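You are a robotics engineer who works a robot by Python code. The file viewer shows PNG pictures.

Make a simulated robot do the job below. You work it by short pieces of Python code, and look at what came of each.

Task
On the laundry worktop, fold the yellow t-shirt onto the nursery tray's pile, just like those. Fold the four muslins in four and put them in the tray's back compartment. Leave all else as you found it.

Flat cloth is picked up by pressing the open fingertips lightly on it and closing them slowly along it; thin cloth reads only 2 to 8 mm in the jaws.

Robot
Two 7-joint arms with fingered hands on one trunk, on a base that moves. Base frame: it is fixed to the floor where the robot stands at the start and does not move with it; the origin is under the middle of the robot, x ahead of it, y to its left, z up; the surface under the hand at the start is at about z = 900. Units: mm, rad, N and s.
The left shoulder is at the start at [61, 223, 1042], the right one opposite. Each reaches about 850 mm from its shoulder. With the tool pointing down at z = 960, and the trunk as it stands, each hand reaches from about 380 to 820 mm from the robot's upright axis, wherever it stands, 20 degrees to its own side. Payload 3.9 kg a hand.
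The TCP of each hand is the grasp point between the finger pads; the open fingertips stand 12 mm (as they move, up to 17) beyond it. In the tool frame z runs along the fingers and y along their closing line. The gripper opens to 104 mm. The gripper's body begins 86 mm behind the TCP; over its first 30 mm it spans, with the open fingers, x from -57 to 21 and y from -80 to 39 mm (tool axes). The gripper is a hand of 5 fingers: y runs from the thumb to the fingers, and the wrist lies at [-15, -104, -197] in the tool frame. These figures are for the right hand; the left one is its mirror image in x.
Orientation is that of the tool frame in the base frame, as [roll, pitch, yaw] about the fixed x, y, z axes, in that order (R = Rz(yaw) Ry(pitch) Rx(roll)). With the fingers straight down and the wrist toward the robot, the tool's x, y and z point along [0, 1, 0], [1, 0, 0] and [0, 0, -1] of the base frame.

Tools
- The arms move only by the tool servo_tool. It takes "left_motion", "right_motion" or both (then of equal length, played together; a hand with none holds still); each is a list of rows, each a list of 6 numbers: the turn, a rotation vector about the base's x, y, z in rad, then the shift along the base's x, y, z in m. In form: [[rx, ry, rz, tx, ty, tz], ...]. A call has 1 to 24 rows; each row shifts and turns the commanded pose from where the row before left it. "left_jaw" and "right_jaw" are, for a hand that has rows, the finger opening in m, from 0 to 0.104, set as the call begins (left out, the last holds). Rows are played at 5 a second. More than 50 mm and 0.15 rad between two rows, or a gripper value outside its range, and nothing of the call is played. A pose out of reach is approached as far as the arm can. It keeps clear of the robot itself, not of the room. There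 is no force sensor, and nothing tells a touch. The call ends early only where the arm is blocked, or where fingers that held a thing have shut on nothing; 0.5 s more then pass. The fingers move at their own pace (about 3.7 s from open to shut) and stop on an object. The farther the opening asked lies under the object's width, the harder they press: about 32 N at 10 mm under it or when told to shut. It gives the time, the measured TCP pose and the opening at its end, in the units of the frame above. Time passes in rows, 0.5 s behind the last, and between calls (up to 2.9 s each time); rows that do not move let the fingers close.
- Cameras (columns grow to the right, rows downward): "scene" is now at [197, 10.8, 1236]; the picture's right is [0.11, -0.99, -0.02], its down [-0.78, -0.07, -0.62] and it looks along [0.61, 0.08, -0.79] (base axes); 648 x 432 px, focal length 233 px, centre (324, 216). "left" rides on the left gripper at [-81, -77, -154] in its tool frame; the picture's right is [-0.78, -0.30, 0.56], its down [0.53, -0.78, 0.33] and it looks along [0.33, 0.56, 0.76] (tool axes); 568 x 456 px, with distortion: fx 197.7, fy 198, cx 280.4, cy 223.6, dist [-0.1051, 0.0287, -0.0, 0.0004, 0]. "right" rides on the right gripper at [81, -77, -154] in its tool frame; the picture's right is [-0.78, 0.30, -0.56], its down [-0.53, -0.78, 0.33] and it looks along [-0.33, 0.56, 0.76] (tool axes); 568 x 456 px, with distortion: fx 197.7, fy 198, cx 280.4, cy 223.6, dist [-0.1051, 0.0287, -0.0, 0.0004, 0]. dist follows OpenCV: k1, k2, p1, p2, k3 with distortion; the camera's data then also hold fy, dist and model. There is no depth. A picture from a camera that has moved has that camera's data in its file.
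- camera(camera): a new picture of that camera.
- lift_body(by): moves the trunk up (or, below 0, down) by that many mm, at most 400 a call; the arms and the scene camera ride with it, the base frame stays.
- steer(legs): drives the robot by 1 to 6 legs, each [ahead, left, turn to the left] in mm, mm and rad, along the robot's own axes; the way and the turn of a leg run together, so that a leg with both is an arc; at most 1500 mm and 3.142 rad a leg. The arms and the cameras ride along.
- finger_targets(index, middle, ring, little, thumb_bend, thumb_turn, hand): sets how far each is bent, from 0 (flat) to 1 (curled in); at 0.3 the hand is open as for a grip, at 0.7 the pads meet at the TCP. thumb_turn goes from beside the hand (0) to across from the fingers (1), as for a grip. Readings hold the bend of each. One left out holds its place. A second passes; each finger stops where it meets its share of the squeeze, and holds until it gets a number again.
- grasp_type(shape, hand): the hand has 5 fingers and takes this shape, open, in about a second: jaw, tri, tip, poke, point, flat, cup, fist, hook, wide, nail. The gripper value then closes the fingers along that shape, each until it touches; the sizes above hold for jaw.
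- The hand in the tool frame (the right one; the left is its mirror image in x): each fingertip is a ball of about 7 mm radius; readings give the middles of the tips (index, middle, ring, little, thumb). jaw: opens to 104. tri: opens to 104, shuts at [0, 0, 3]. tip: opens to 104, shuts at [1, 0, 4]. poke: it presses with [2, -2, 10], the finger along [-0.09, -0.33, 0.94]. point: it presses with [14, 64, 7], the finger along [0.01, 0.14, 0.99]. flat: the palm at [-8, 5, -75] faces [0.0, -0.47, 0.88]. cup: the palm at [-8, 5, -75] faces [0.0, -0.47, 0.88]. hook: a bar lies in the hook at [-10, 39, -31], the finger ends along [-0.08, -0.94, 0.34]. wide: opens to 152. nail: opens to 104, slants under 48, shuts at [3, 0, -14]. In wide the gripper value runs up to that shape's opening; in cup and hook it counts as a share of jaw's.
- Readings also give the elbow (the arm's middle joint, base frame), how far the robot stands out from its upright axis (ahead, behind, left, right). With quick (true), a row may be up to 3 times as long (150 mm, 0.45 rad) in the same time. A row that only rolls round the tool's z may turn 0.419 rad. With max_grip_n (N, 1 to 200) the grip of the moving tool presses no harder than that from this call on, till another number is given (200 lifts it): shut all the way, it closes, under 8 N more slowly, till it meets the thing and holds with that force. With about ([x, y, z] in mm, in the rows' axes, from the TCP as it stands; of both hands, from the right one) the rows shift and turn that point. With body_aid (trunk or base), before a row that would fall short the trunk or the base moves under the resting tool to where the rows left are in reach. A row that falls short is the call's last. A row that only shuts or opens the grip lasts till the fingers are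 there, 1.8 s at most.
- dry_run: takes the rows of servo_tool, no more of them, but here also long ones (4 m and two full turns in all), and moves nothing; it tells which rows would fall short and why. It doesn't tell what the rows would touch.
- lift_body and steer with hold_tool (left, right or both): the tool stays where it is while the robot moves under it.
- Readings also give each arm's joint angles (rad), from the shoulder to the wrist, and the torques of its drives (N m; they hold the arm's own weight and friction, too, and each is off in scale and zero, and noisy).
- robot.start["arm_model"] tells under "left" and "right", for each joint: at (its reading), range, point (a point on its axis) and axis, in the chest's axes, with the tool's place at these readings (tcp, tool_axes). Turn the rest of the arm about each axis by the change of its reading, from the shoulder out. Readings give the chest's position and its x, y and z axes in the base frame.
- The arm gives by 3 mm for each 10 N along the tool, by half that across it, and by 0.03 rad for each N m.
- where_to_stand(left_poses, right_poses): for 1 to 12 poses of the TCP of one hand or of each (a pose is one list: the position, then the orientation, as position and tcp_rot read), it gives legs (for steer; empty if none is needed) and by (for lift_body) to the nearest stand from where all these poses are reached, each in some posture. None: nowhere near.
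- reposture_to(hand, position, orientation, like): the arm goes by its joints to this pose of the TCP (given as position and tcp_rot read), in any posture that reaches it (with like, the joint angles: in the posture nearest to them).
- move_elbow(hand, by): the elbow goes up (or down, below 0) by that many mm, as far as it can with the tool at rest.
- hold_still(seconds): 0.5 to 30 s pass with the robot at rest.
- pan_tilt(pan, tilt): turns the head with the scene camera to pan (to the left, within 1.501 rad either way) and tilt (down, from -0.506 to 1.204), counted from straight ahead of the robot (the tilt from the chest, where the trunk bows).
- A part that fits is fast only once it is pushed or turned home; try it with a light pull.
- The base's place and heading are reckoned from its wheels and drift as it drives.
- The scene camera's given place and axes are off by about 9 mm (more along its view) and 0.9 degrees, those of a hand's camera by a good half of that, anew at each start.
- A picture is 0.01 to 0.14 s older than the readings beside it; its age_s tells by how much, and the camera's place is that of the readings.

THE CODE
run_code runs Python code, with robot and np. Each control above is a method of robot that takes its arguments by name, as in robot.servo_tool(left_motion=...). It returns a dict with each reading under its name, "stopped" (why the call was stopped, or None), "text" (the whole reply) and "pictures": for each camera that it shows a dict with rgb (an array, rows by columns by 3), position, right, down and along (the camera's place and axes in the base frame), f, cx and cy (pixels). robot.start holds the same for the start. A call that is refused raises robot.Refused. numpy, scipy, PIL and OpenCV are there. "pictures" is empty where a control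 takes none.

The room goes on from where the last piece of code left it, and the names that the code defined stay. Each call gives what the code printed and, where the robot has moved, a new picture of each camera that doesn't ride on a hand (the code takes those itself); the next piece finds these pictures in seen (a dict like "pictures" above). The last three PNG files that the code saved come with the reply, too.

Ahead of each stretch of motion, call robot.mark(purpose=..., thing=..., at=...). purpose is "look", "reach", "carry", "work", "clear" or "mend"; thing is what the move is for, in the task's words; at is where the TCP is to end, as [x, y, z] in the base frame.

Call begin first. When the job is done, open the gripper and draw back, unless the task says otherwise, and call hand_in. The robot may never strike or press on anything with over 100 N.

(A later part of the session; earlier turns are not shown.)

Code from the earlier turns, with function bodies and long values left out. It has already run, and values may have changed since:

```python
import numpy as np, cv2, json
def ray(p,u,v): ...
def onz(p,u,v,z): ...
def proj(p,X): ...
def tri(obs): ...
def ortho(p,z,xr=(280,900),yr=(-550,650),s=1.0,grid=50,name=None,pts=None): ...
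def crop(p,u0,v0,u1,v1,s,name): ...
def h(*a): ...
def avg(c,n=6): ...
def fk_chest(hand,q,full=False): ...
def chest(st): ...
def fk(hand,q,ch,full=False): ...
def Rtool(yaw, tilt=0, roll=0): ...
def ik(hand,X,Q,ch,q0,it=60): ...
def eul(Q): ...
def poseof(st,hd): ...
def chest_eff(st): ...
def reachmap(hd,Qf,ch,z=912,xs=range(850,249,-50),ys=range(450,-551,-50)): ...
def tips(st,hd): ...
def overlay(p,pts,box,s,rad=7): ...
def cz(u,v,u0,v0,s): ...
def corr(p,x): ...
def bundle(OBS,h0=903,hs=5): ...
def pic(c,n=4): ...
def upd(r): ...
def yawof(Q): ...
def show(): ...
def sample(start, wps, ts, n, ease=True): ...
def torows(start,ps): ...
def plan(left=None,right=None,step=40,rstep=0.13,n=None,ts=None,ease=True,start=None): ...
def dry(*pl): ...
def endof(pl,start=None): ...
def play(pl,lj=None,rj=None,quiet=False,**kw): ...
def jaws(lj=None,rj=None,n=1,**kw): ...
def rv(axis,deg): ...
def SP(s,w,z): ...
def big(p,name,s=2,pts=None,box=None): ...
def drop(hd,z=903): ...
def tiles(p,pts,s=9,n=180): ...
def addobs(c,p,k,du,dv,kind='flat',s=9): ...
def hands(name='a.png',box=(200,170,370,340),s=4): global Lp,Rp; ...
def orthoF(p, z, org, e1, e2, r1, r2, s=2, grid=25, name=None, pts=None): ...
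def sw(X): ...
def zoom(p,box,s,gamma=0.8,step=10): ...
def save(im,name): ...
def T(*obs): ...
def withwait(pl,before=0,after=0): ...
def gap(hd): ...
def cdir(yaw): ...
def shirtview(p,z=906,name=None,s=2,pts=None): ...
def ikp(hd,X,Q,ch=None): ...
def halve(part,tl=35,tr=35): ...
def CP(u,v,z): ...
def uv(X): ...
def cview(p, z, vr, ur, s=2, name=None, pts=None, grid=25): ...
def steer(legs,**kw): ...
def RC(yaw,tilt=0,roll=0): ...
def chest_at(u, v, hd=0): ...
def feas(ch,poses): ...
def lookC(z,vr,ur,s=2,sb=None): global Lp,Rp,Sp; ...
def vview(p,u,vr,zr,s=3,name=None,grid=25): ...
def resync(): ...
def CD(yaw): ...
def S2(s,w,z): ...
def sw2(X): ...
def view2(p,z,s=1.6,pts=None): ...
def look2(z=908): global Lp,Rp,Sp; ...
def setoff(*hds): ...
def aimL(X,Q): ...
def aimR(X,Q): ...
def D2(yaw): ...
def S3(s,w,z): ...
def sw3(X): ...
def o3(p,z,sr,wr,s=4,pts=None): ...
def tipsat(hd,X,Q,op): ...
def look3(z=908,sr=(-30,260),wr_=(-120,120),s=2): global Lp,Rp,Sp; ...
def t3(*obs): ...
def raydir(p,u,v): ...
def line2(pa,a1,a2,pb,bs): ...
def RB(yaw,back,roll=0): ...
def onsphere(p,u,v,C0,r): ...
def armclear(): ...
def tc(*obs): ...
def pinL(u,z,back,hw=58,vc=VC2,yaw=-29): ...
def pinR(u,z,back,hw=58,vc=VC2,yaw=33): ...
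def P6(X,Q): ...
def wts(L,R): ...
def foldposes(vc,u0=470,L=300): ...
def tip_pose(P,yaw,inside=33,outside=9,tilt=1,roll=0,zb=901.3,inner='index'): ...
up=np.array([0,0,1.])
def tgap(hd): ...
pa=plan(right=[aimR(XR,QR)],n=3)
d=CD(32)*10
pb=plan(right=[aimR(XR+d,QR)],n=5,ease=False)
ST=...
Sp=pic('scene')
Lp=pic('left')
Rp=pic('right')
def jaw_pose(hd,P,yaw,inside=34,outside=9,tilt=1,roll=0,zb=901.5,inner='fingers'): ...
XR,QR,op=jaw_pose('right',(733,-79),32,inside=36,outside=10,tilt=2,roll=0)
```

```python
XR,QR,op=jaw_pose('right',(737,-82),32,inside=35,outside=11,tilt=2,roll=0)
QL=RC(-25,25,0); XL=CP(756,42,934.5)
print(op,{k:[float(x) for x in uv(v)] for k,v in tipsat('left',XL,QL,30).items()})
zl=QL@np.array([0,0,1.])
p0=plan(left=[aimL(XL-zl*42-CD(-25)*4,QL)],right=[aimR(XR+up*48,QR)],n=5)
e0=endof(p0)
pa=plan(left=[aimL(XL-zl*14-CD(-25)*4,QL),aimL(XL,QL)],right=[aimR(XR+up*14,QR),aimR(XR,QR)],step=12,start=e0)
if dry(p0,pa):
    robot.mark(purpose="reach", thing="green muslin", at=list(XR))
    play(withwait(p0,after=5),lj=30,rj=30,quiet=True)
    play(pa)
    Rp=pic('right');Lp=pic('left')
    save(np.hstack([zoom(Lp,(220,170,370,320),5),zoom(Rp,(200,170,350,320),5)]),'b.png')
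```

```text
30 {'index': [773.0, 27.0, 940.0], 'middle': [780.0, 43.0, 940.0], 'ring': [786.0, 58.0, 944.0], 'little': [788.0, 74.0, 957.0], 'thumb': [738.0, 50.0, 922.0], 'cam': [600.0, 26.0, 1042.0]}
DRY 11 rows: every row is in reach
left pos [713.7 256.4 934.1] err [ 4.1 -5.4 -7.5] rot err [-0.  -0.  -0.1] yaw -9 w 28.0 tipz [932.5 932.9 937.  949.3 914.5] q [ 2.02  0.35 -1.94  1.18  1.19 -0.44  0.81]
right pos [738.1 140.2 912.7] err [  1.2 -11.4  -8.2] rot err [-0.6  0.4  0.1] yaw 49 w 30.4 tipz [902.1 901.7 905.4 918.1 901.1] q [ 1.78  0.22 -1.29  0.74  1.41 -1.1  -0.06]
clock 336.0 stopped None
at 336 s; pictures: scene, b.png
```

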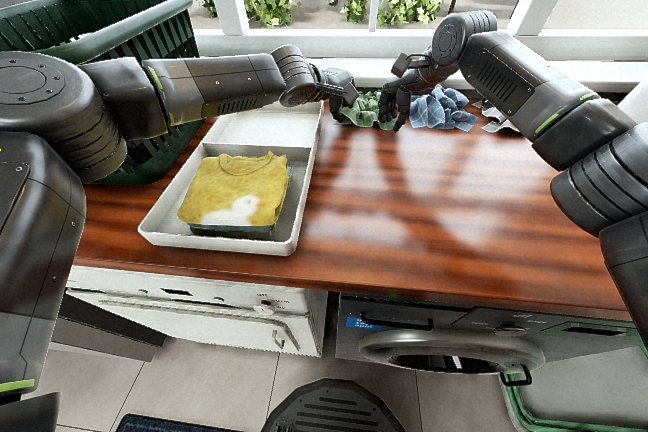

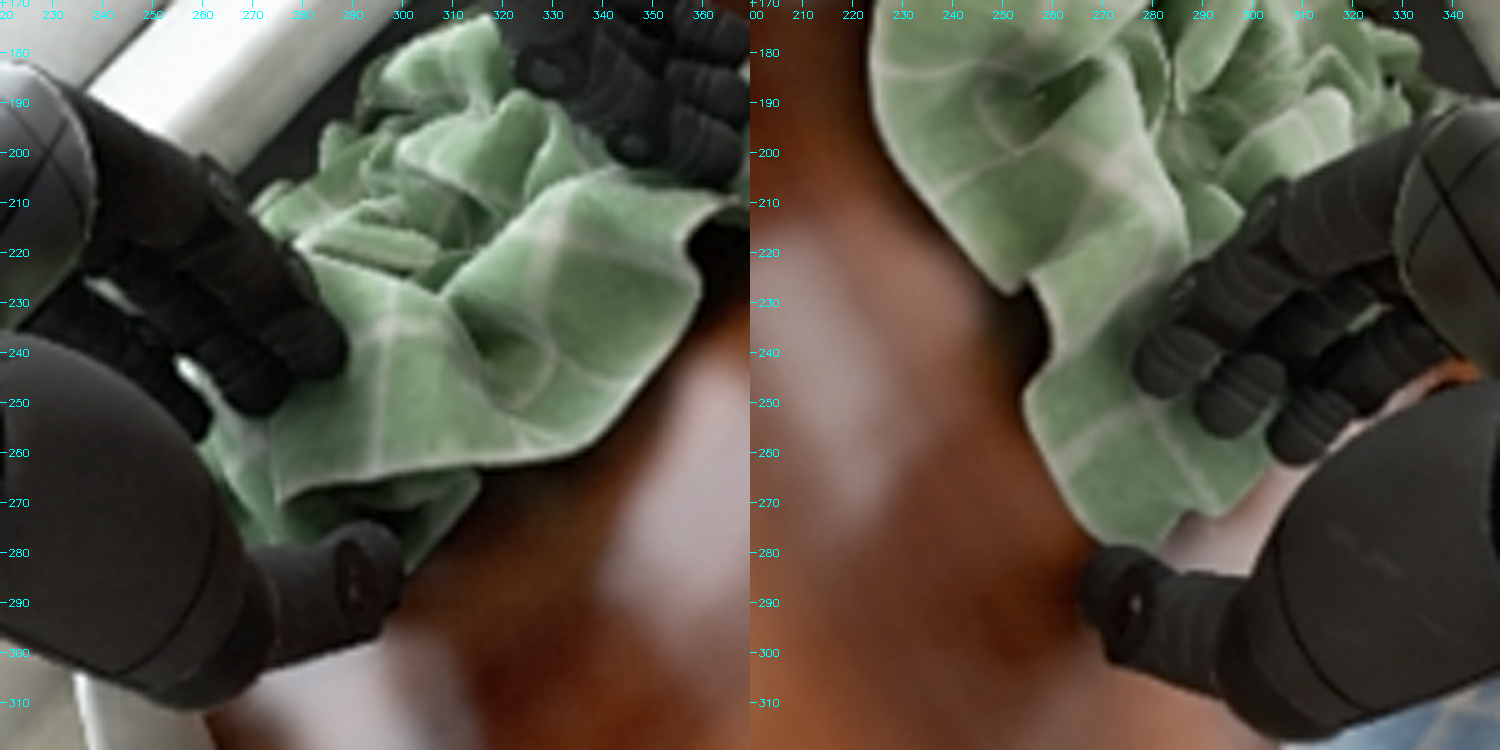

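```python
ey=np.array([0,1.,0])
pb=plan(left=[aimL(XL+QL@ey*9,QL)],right=[aimR(XR+CD(32)*7+up*0.3,QR)],n=6,ease=False)
play(withwait(pb,after=2),lj=0,rj=0,max_grip_n=14); print(gap('left'),gap('right'))
robot.mark(purpose="work", thing="green muslin", at=list(CP(600,-220,1150)))
play(plan(left=[aimL(CP(745,46,972),RC(-25,22,0))],right=[aimR(CP(738,-80,955),RC(30,10,0))],step=15)); print(gap('left'),gap('right'))
Rp=pic('right');Lp=pic('left')
save(np.hstack([zoom(Lp,(220,170,370,320),5),zoom(Rp,(200,170,350,320),5)]),'b.png')
```

```text
left pos [721.2 255.5 937.7] err [ 3.5 -5.1 -7.7] rot err [ 0.   0.1 -0.1] yaw -9 w 0.0 tipz [928.3 927.2 930.4 942.4 925.4] q [ 2.01  0.32 -1.94  1.13  1.26 -0.44  0.74]
right pos [743.  145.4 913.1] err [  1.5 -11.5  -8.1] rot err [-0.7  0.5 -0.2] yaw 48 w 0.0 tipz [902.  901.  906.5 918.2 902.4] q [ 1.79  0.19 -1.28  0.66  1.41 -1.1  -0.1 ]
clock 338.8 stopped None
[7.2 3.3] [4.9 6.3]
left pos [701.5 257.1 971. ] err [ 3.6 -5.4 -8.1] rot err [0.1 0.  0.1] yaw -8 w 0.0 tipz [961.2 960.5 965.4 977.5 958. ] q [ 2.11  0.35 -1.94  1.19  1.4  -0.53  0.66]
right pos [730.7 133.  955.5] err [  1.3 -11.9  -7.9] rot err [-0.2  0.2 -0. ] yaw 46 w 0.0 tipz [944.8 944.  948.8 960.7 944.5] q [ 1.82  0.38 -1.32  1.02  1.36 -1.01  0.13]
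clock 340.9 stopped None
[9.2 9. ] [4.9 6.3]
at 342 s; pictures: scene, b.png
```

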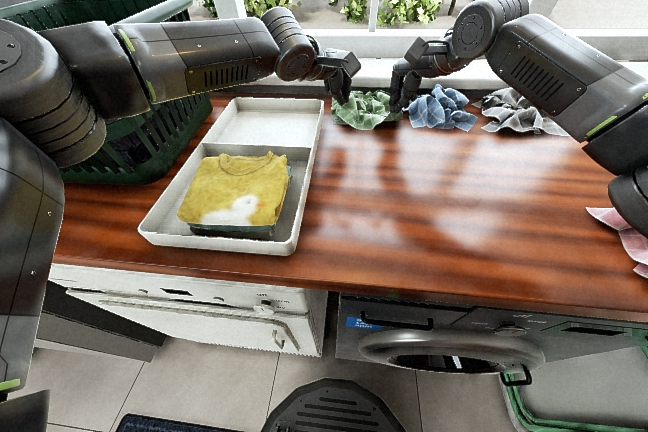

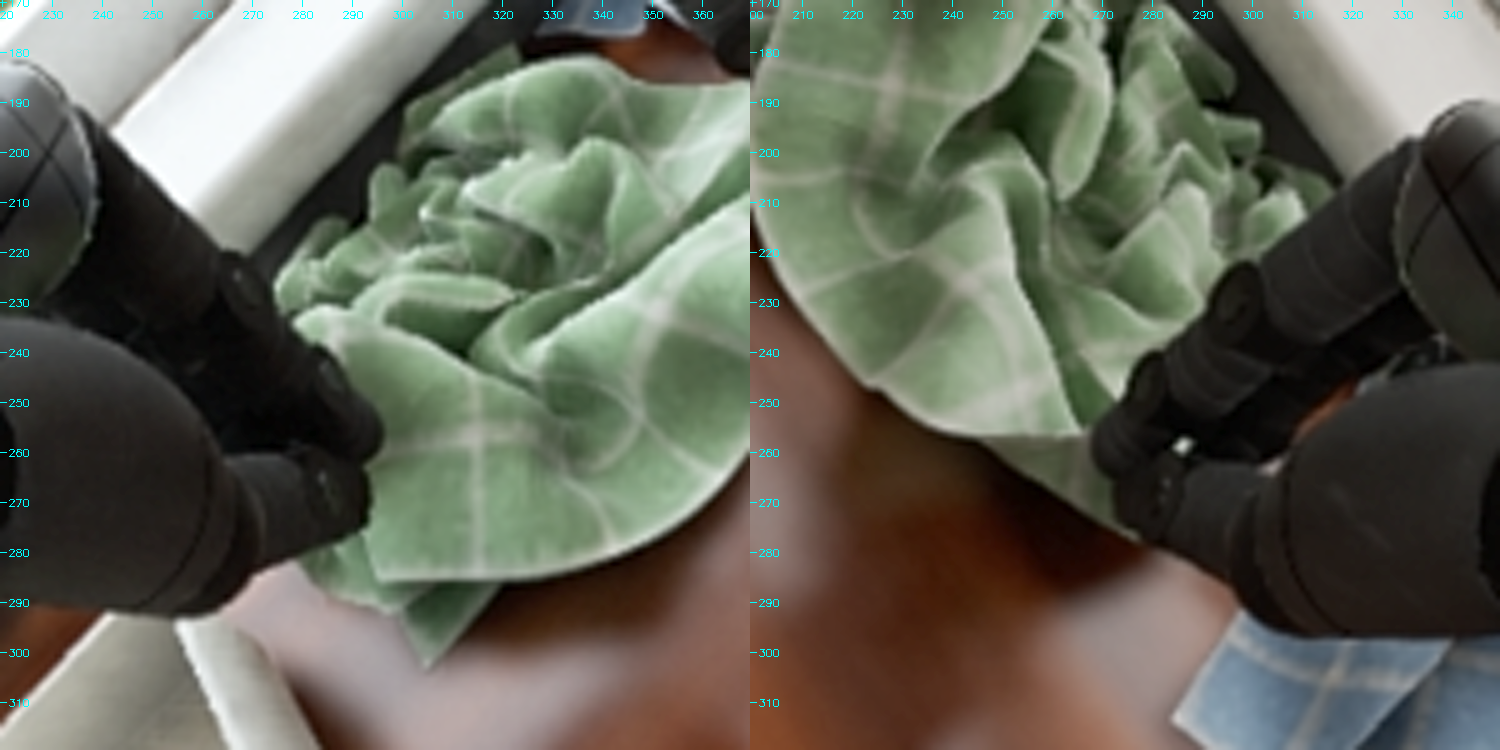

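```python
Sp=pic('scene')
save(zoom(Sp,(320,80,420,140),10),'a.png')
save(np.hstack([zoom(Lp,(260,190,410,340),5),zoom(Rp,(160,120,310,270),5)]),'b.png')
```

```text
at 345 s; pictures: a.png, b.png
```

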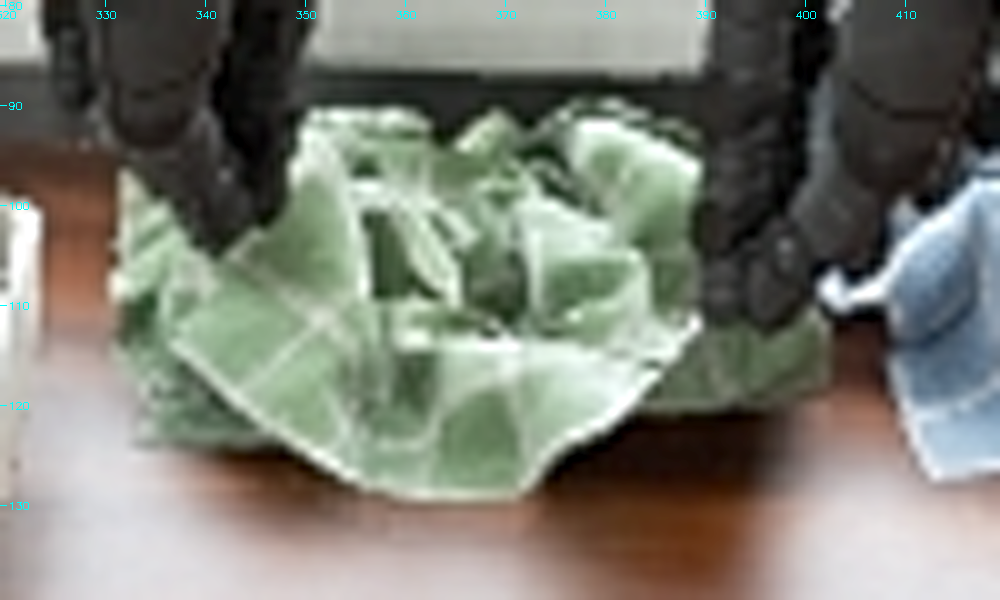

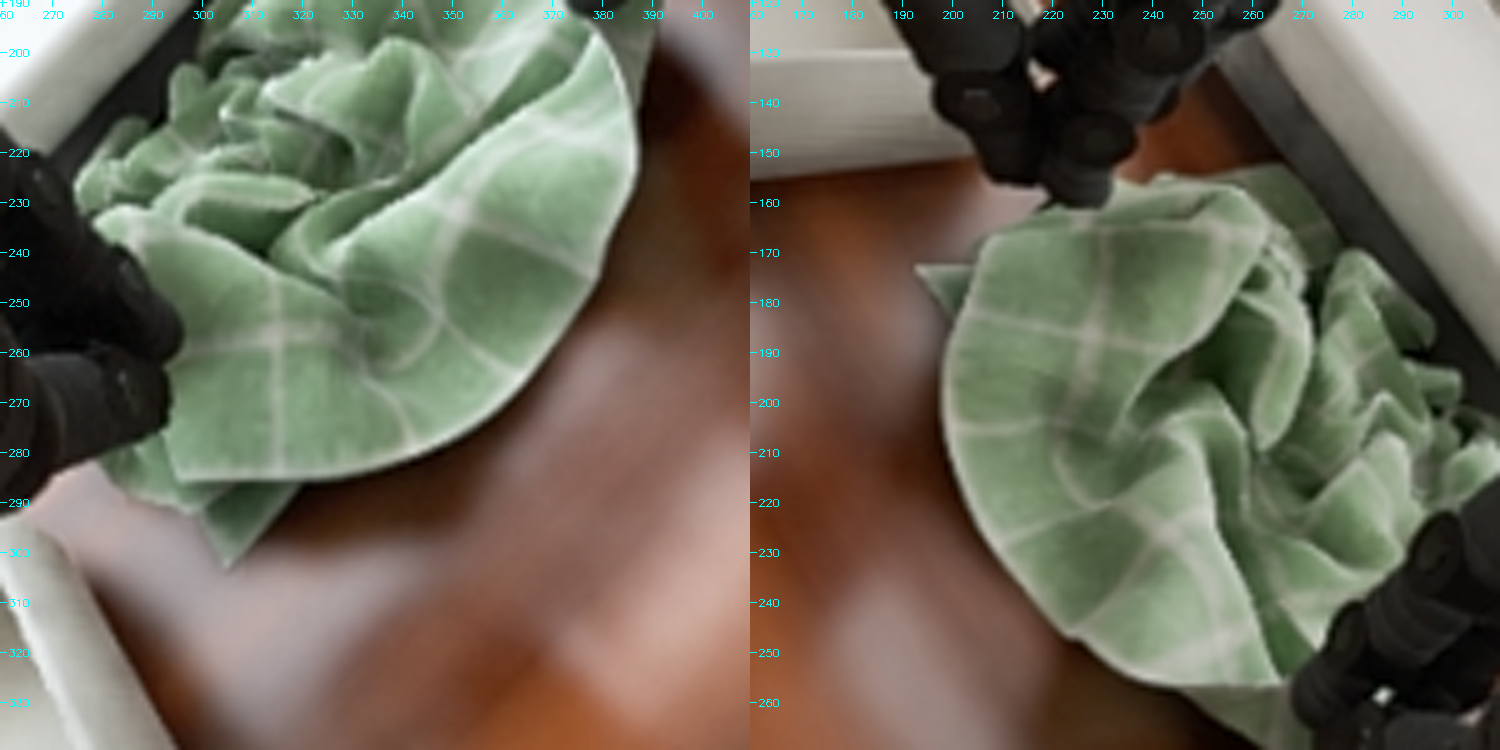

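```python
Ls=[(295.5,285),(315,285),(342,280),(362,266),(378,245),(386,220)]
Rs=[(206,168),(201,183),(199,206),(210,228),(224,247),(248,256)]
Ss=[(336.5,114),(343,119.5),(353.5,126.5),(362,129),(373,126),(383,119)]
PP=[]
for a,b,c in zip(Ls,Rs,Ss):
    X,e=T((Lp,*a),(Rp,*b),(Sp,*c)); PP.append(X); print(uv(X),np.round(e,1))
print([round(float(np.linalg.norm(PP[i+1]-PP[i])),1) for i in range(5)])
print('cross',tc((Lp,315,257),(Rp,228,187),(Sp,351.5,111.5)))
print('edge',tc((Rp,230,165),(Sp,341.5,105)))
print({k:[float(x) for x in uv(v)] for k,v in zip(['i','m','r','l','t'],tips(ST,'left'))})
```

```text
[759.  62. 922.] [1.9 2.4 1.9]
[743.  45. 918.] [1.2 1.2 0.5]
[728.  21. 910.] [1.5 1.4 2.6]
[729.  -4. 902.] [0.3 0.3 0.2]
[724. -30. 912.] [1.1 1.5 1.3]
[728. -52. 929.] [3.9 3.1 1.8]
[23.7, 30.0, 25.7, 29.0, 27.9]
cross ([761.0, 24.0, 930.0], array([1.5, 0.2, 1.4]))
edge ([782.0, 52.0, 934.0], array([1.3, 1.3]))
{'i': [746.0, 40.0, 968.0], 'm': [753.0, 56.0, 967.0], 'r': [761.0, 71.0, 972.0], 'l': [765.0, 86.0, 984.0], 't': [741.0, 50.0, 965.0]}
at 345 s; pictures: none, as the robot has not moved
```

```python
pl=plan(left=[aimL(CP(720,56,1000),RC(-25,14,0)),aimL(CP(690,50,1000),RC(-25,8,0))],right=[aimR(CP(680,-115,985),RC(26,10,0)),aimR(CP(590,-185,1000),RC(20,10,0))],step=22)
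if dry(pl):
    play(pl,lj=30); print(gap('right'))
    Sp=pic('scene');Lp=pic('left');Rp=pic('right')
    save(np.hstack([cview(p,903,(-230,130),(540,900),2) for p in (Lp,Rp)]),'a.png')
    save(np.hstack([zoom(Lp,(220,120,450,350),3.3),zoom(Rp,(130,100,360,330),3.3)]),'b.png')
    save(zoom(Sp,(310,70,470,170),8),'c.png')
```

```text
DRY 11 rows: every row is in reach
left pos [647.8 245.5 999.6] err [ 3.7 -5.2 -7.5] rot err [0.3 0.1 0. ] yaw -9 w 30.0 tipz [ 991.7  991.2  996.2 1007.9  986.6] q [ 2.2   0.34 -1.89  1.2   1.68 -0.85  0.47]
right pos [618.2  -9.1 999.8] err [  0.9 -11.3  -8.6] rot err [-0.2 -0.2 -0.3] yaw 36 w 0.0 tipz [ 989.1  988.3  993.3 1005.2  988.8] q [ 1.88  0.91 -1.29  1.81  1.27 -1.23  0.61]
clock 348.9 stopped None
[4.9 6.3]
at 349 s; pictures: scene, a.png, b.png, c.png
```

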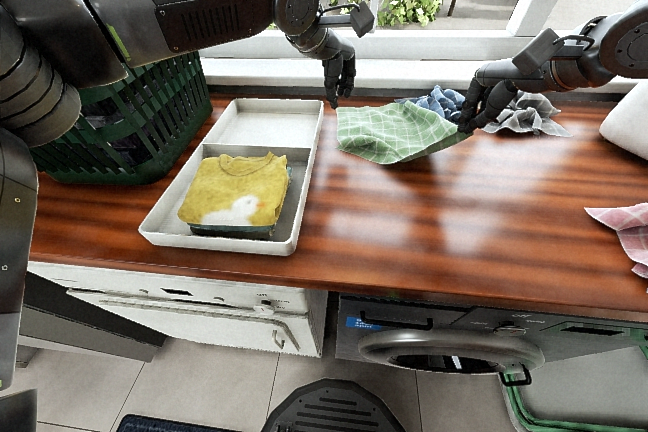

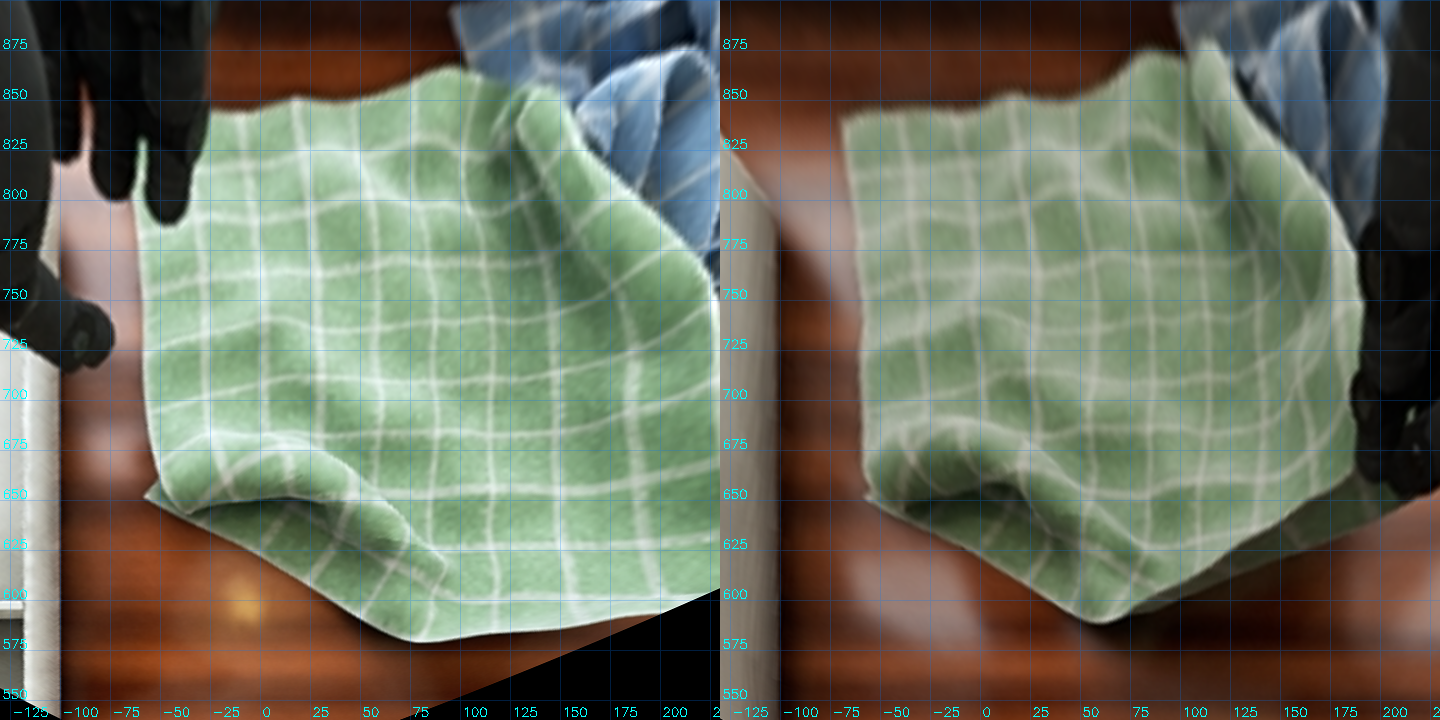

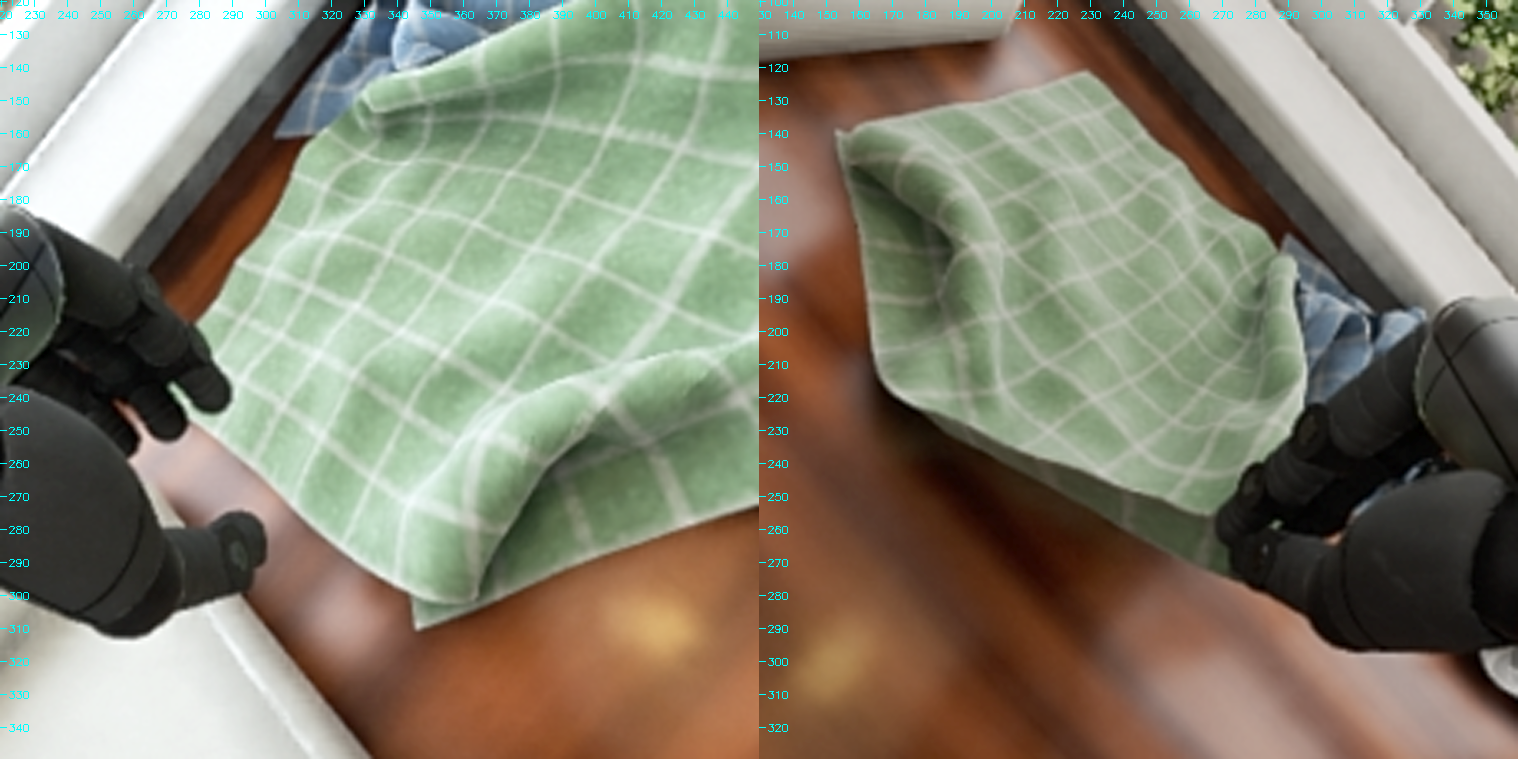

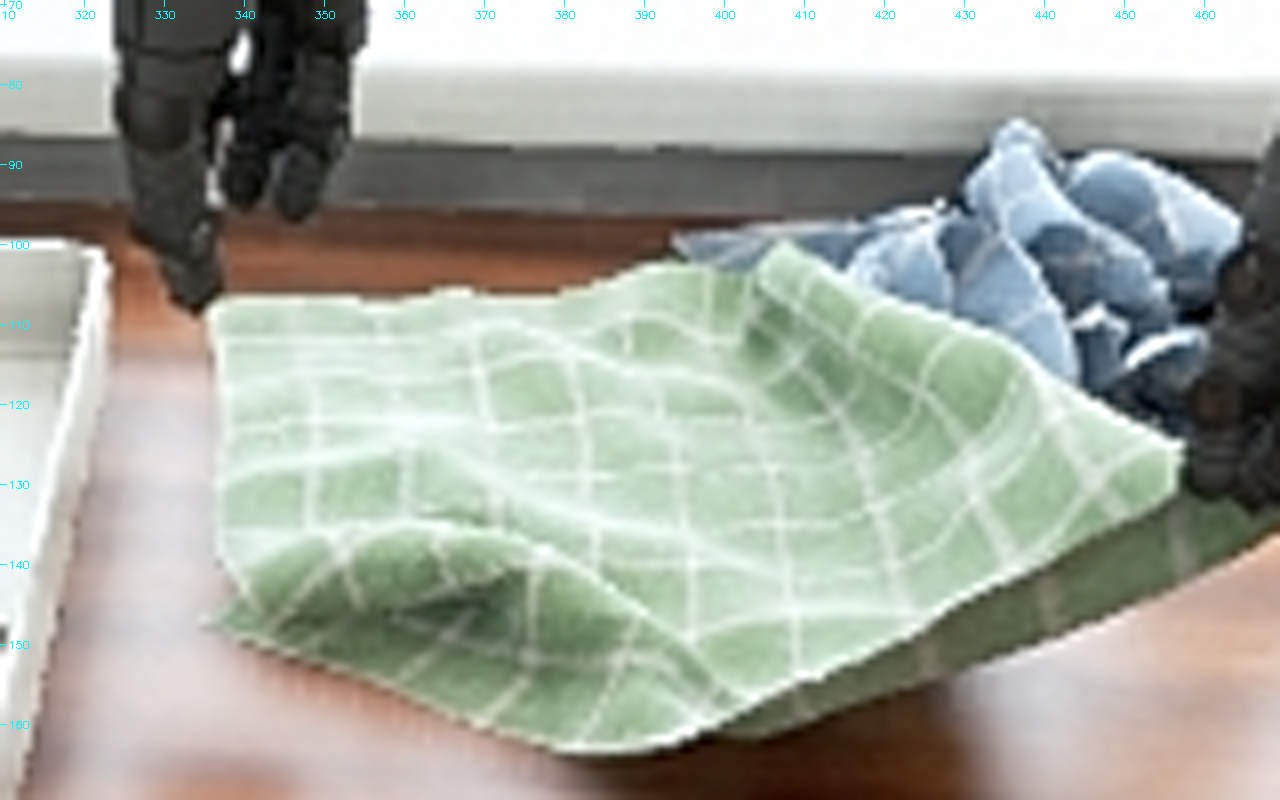

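```python
def at_fingers(hd,P,Q,op,zb):
    """TCP so that the point between index and middle tips is over P with the lowest of them at zb"""
    t=tipsat(hd,np.zeros(3),Q,op); m=(t['index']+t['middle'])/2
    X=CP(P[0],P[1],0)-m; X[2]=zb+7.5-min(t['index'][2],t['middle'][2]); return X
setoff('left','right')
QL=RC(-28,-4,0)
A=at_fingers('left',(625,-5),QL,30,902.3); B=at_fingers('left',(570,0),QL,30,902.3)
print({k:[float(x) for x in uv(v)] for k,v in tipsat('left',A,QL,30).items()})
pl=plan(left=[aimL(A+up*50-CD(-28)*12,QL),aimL(A+up*14-CD(-28)*6,QL),aimL(A,QL)],step=20)
e=endof(pl)
p2=plan(left=[aimL(B,QL)],right=[aimR(CP(578,-178,992),RC(18,10,0))],step=12,start=e)
e2=endof(p2,e)
p3=plan(left=[aimL(B+up*22,QL),aimL(CP(565,45,955),RC(-30,2,0))],step=18,start=e2)
if dry(pl):
    play(pl,quiet=True); play(p2); play(p3)
    Sp=pic('scene');Lp=pic('left');Rp=pic('right')
    save(np.hstack([cview(p,903,(-230,130),(500,860),2) for p in (Lp,Sp)]),'a.png')
    save(np.hstack([zoom(Lp,(220,120,450,350),3.3),zoom(Rp,(130,100,360,330),3.3)]),'b.png')
```

```text
OFF {'left': array([-3.7,  5.2,  7.5]), 'right': array([-0.9, 11.3,  8.6])}
{'index': [621.0, -13.0, 910.0], 'middle': [629.0, 3.0, 910.0], 'ring': [638.0, 16.0, 914.0], 'little': [646.0, 29.0, 928.0], 'thumb': [584.0, 14.0, 914.0], 'cam': [508.0, -38.0, 1074.0]}
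DRY 10 rows: every row is in reach
left pos [524.9 164.2 915.2] err [ 3.8 -4.8 -7.6] rot err [ 0.3 -0.1  0.2] yaw -11 w 30.0 tipz [902.8 902.4 907.  918.6 907. ] q [ 2.27  0.36 -1.98  1.68  1.57 -0.91  0.88]
right pos [605.4  -6.4 992.1] err [  1.5 -11.2  -8.5] rot err [-0.2 -0.  -0.3] yaw 34 w 0.0 tipz [981.4 980.6 985.5 997.4 981.1] q [ 1.89  0.91 -1.32  1.88  1.23 -1.24  0.71]
clock 353.0 stopped None
left pos [529.3 204.3 954.7] err [ 4.1 -4.5 -7.8] rot err [0.3 0.1 0.2] yaw -13 w 30.0 tipz [944.5 944.1 948.9 960.6 944.1] q [ 2.31  0.5  -1.95  1.73  1.56 -0.87  0.77]
right pos [604.6  -6.2 992.3] err [  0.7 -11.   -8.3] rot err [-0.2 -0.  -0.3] yaw 34 w 0.0 tipz [981.6 980.8 985.7 997.6 981.3] q [ 1.89  0.91 -1.32  1.88  1.23 -1.24  0.71]
clock 354.7 stopped None
at 355 s; pictures: scene, a.png, b.png
```

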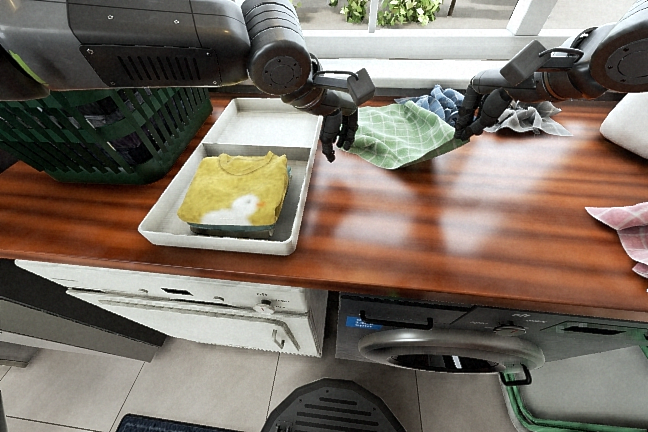

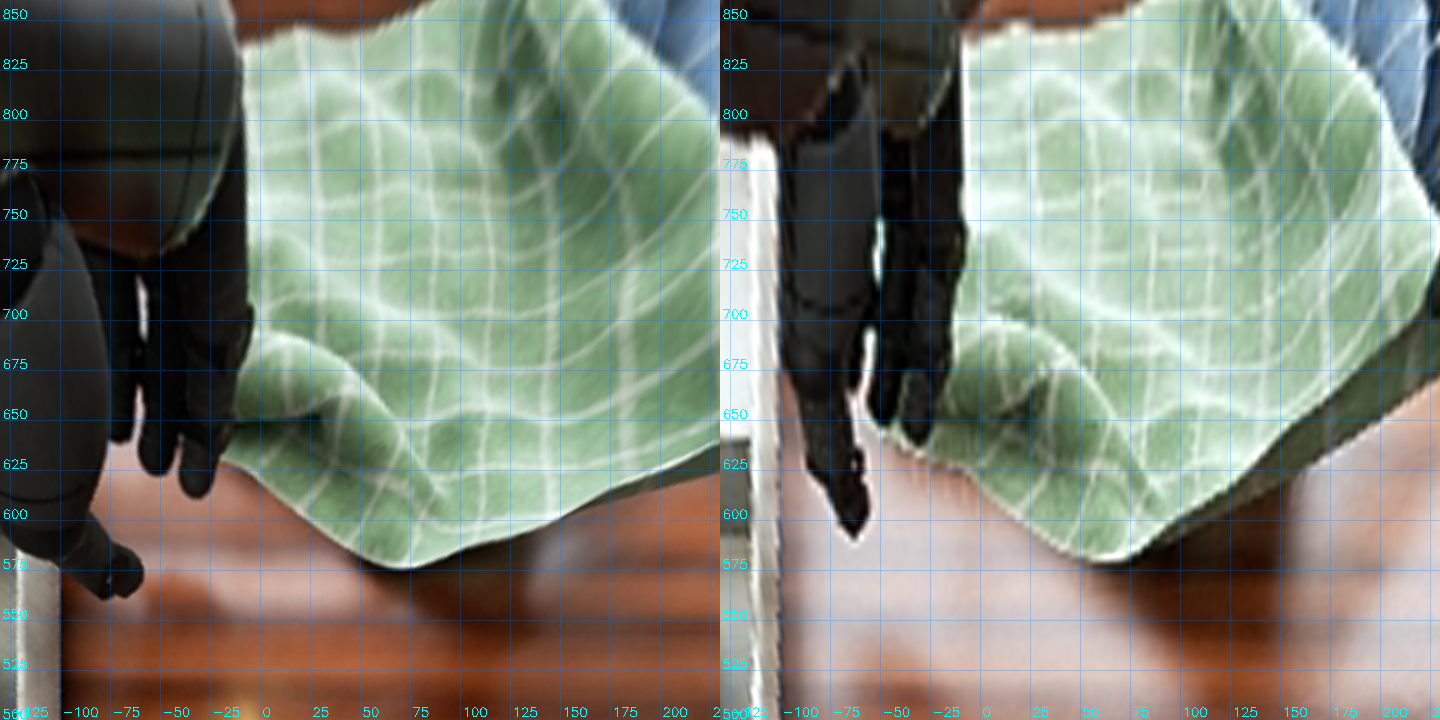

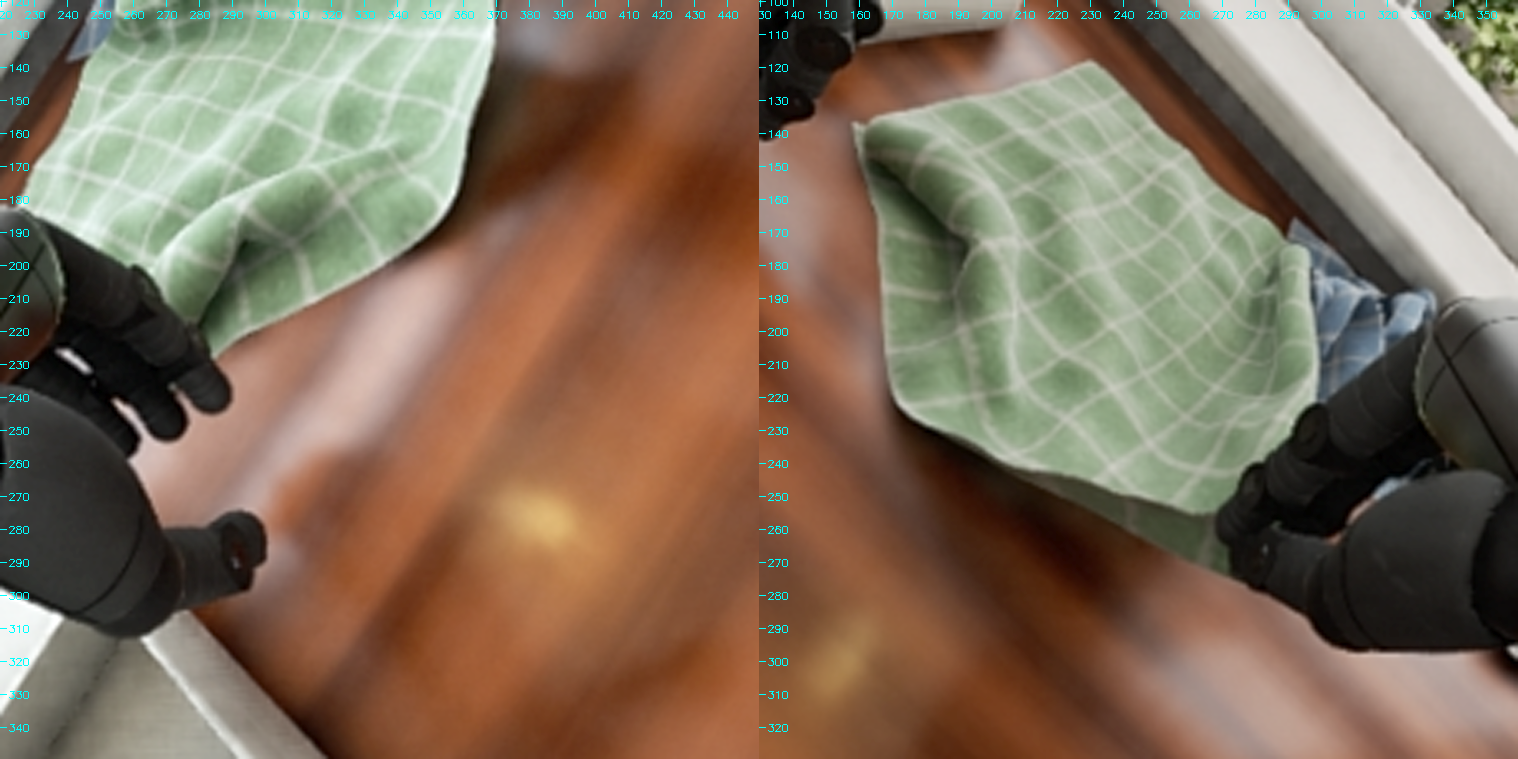

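```python
robot.mark(purpose="mend", thing="green muslin", at=list(B))
setoff('left')
A=at_fingers('left',(630,0),QL,30,899.8); B=at_fingers('left',(572,3),QL,30,899.8)
pl=plan(left=[aimL(A+up*16-CD(-28)*10,QL),aimL(A,QL)],step=14)
play(withwait(pl,after=1))
Lp=pic('left'); a=zoom(Lp,(220,170,370,320),4.5)
p2=plan(left=[aimL(B,QL)],step=10)
play(p2)
Lp=pic('left');Rp=pic('right'); Sp=pic('scene')
save(np.hstack([a,zoom(Lp,(220,170,370,320),4.5)]),'b.png')
save(np.hstack([cview(p,903,(-230,130),(500,860),2) for p in (Lp,Rp)]),'a.png')
```

```text
OFF {'left': array([-4.1,  4.5,  7.8]), 'right': array([-0.9, 11.3,  8.6])}
left pos [581.9 179.6 914.2] err [ 3.7 -5.7 -6.4] rot err [ 0.4 -0.3  0.3] yaw -11 w 30.0 tipz [902.3 901.5 906.2 917.8 906. ] q [ 2.18  0.29 -1.96  1.42  1.65 -0.91  0.67]
right pos [604.3  -6.4 992.6] err [  0.4 -11.2  -8. ] rot err [-0.2 -0.  -0.3] yaw 34 w 0.0 tipz [981.9 981.1 986.  997.9 981.6] q [ 1.89  0.92 -1.32  1.88  1.23 -1.24  0.71]
clock 356.6 stopped None
left pos [526.1 165.6 913.9] err [ 4.3 -6.1 -6.7] rot err [ 0.4 -0.3  0.2] yaw -11 w 31.2 tipz [901.1 901.2 905.9 917.5 905.7] q [ 2.27  0.36 -1.99  1.68  1.56 -0.9   0.88]
right pos [604.7  -6.4 992.2] err [  0.8 -11.2  -8.4] rot err [-0.2 -0.  -0.3] yaw 34 w 0.0 tipz [981.5 980.7 985.6 997.5 981.2] q [ 1.89  0.91 -1.32  1.88  1.23 -1.24  0.71]
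clock 358.5 stopped None
at 359 s; pictures: scene, b.png, a.png
```

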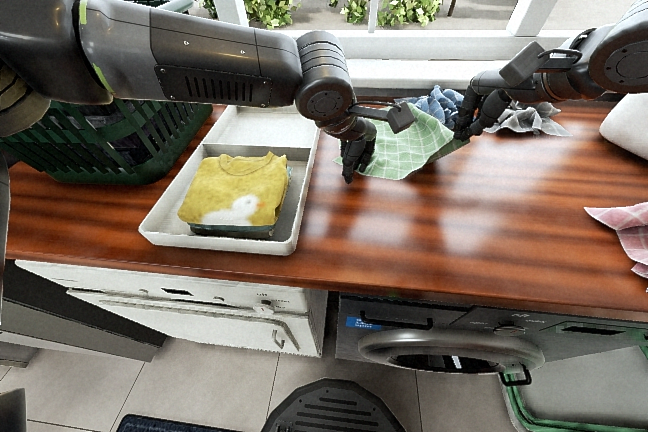

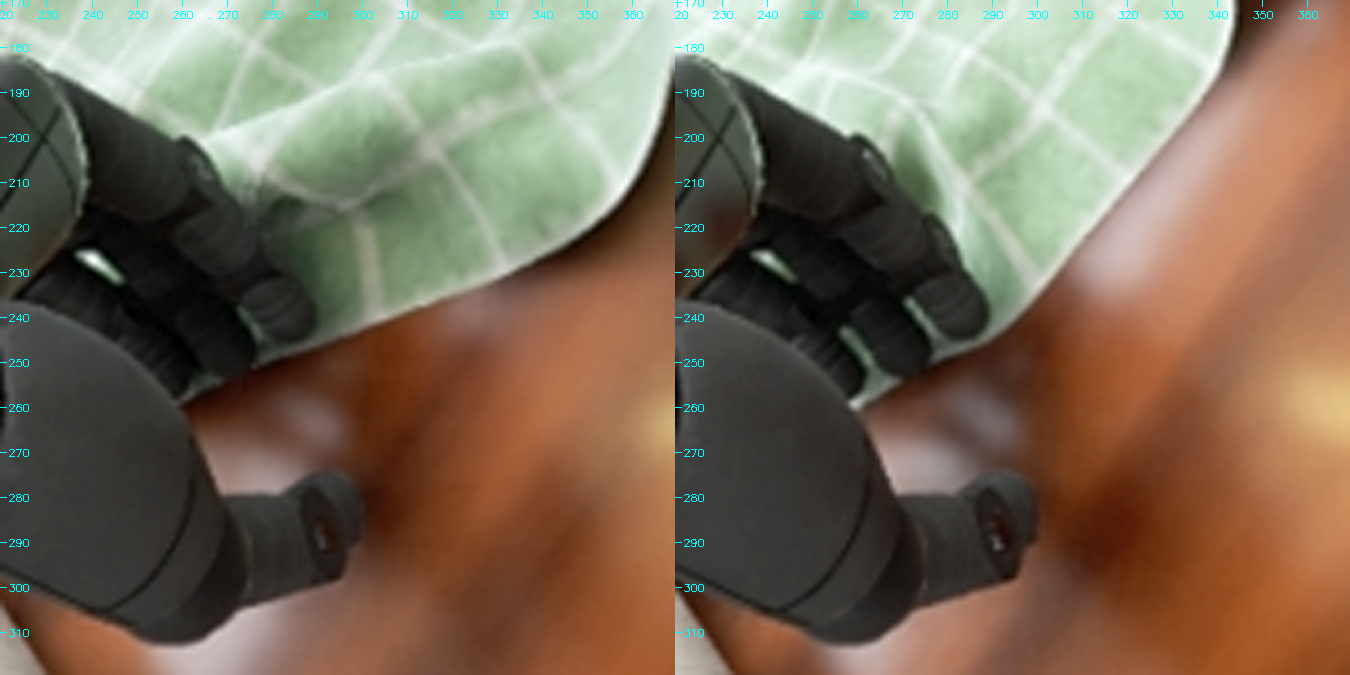

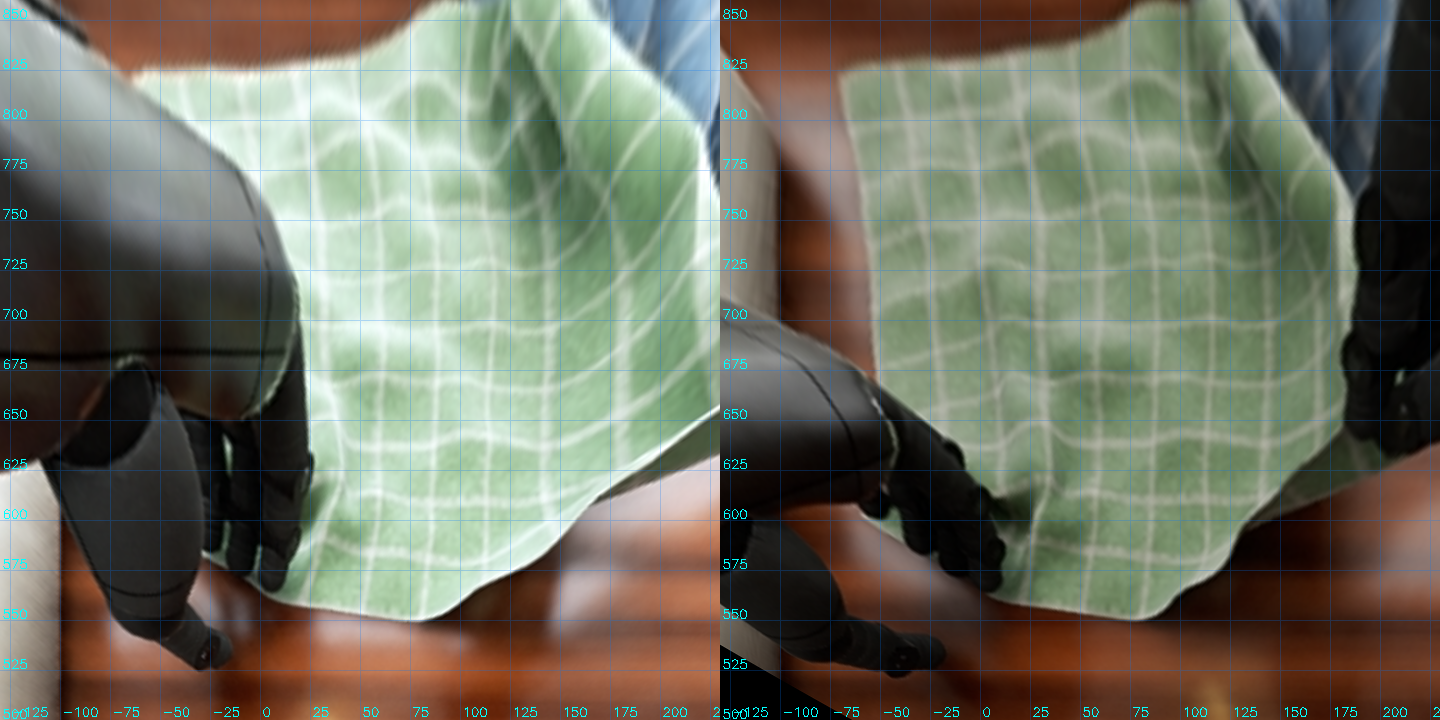

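```python
robot.mark(purpose="reach", thing="green muslin", at=list(CP(600,50,912)))
play(plan(left=[aimL(B+up*22,QL),aimL(CP(600,50,958),RC(-32,2,0))],step=18))
Sp=pic('scene');Lp=pic('left');Rp=pic('right')
save(np.hstack([cview(p,902,(-80,130),(500,740),3) for p in (Lp,Rp)]),'a.png')
save(np.hstack([zoom(Lp,(230,160,400,330),4.3),zoom(Rp,(110,90,280,260),4.3)]),'b.png')
```

```text
left pos [560.5 218.3 957.8] err [ 3.5 -4.6 -8. ] rot err [0.3 0.1 0.3] yaw -15 w 30.8 tipz [947.2 947.1 952.  963.7 947.3] q [ 2.25  0.48 -1.92  1.57  1.64 -0.86  0.58]
right pos [604.6  -6.  992.3] err [  0.7 -10.8  -8.3] rot err [-0.2 -0.  -0.3] yaw 34 w 0.0 tipz [981.6 980.8 985.7 997.6 981.3] q [ 1.89  0.92 -1.32  1.88  1.23 -1.24  0.71]
clock 360.2 stopped None
at 360 s; pictures: scene, a.png, b.png
```

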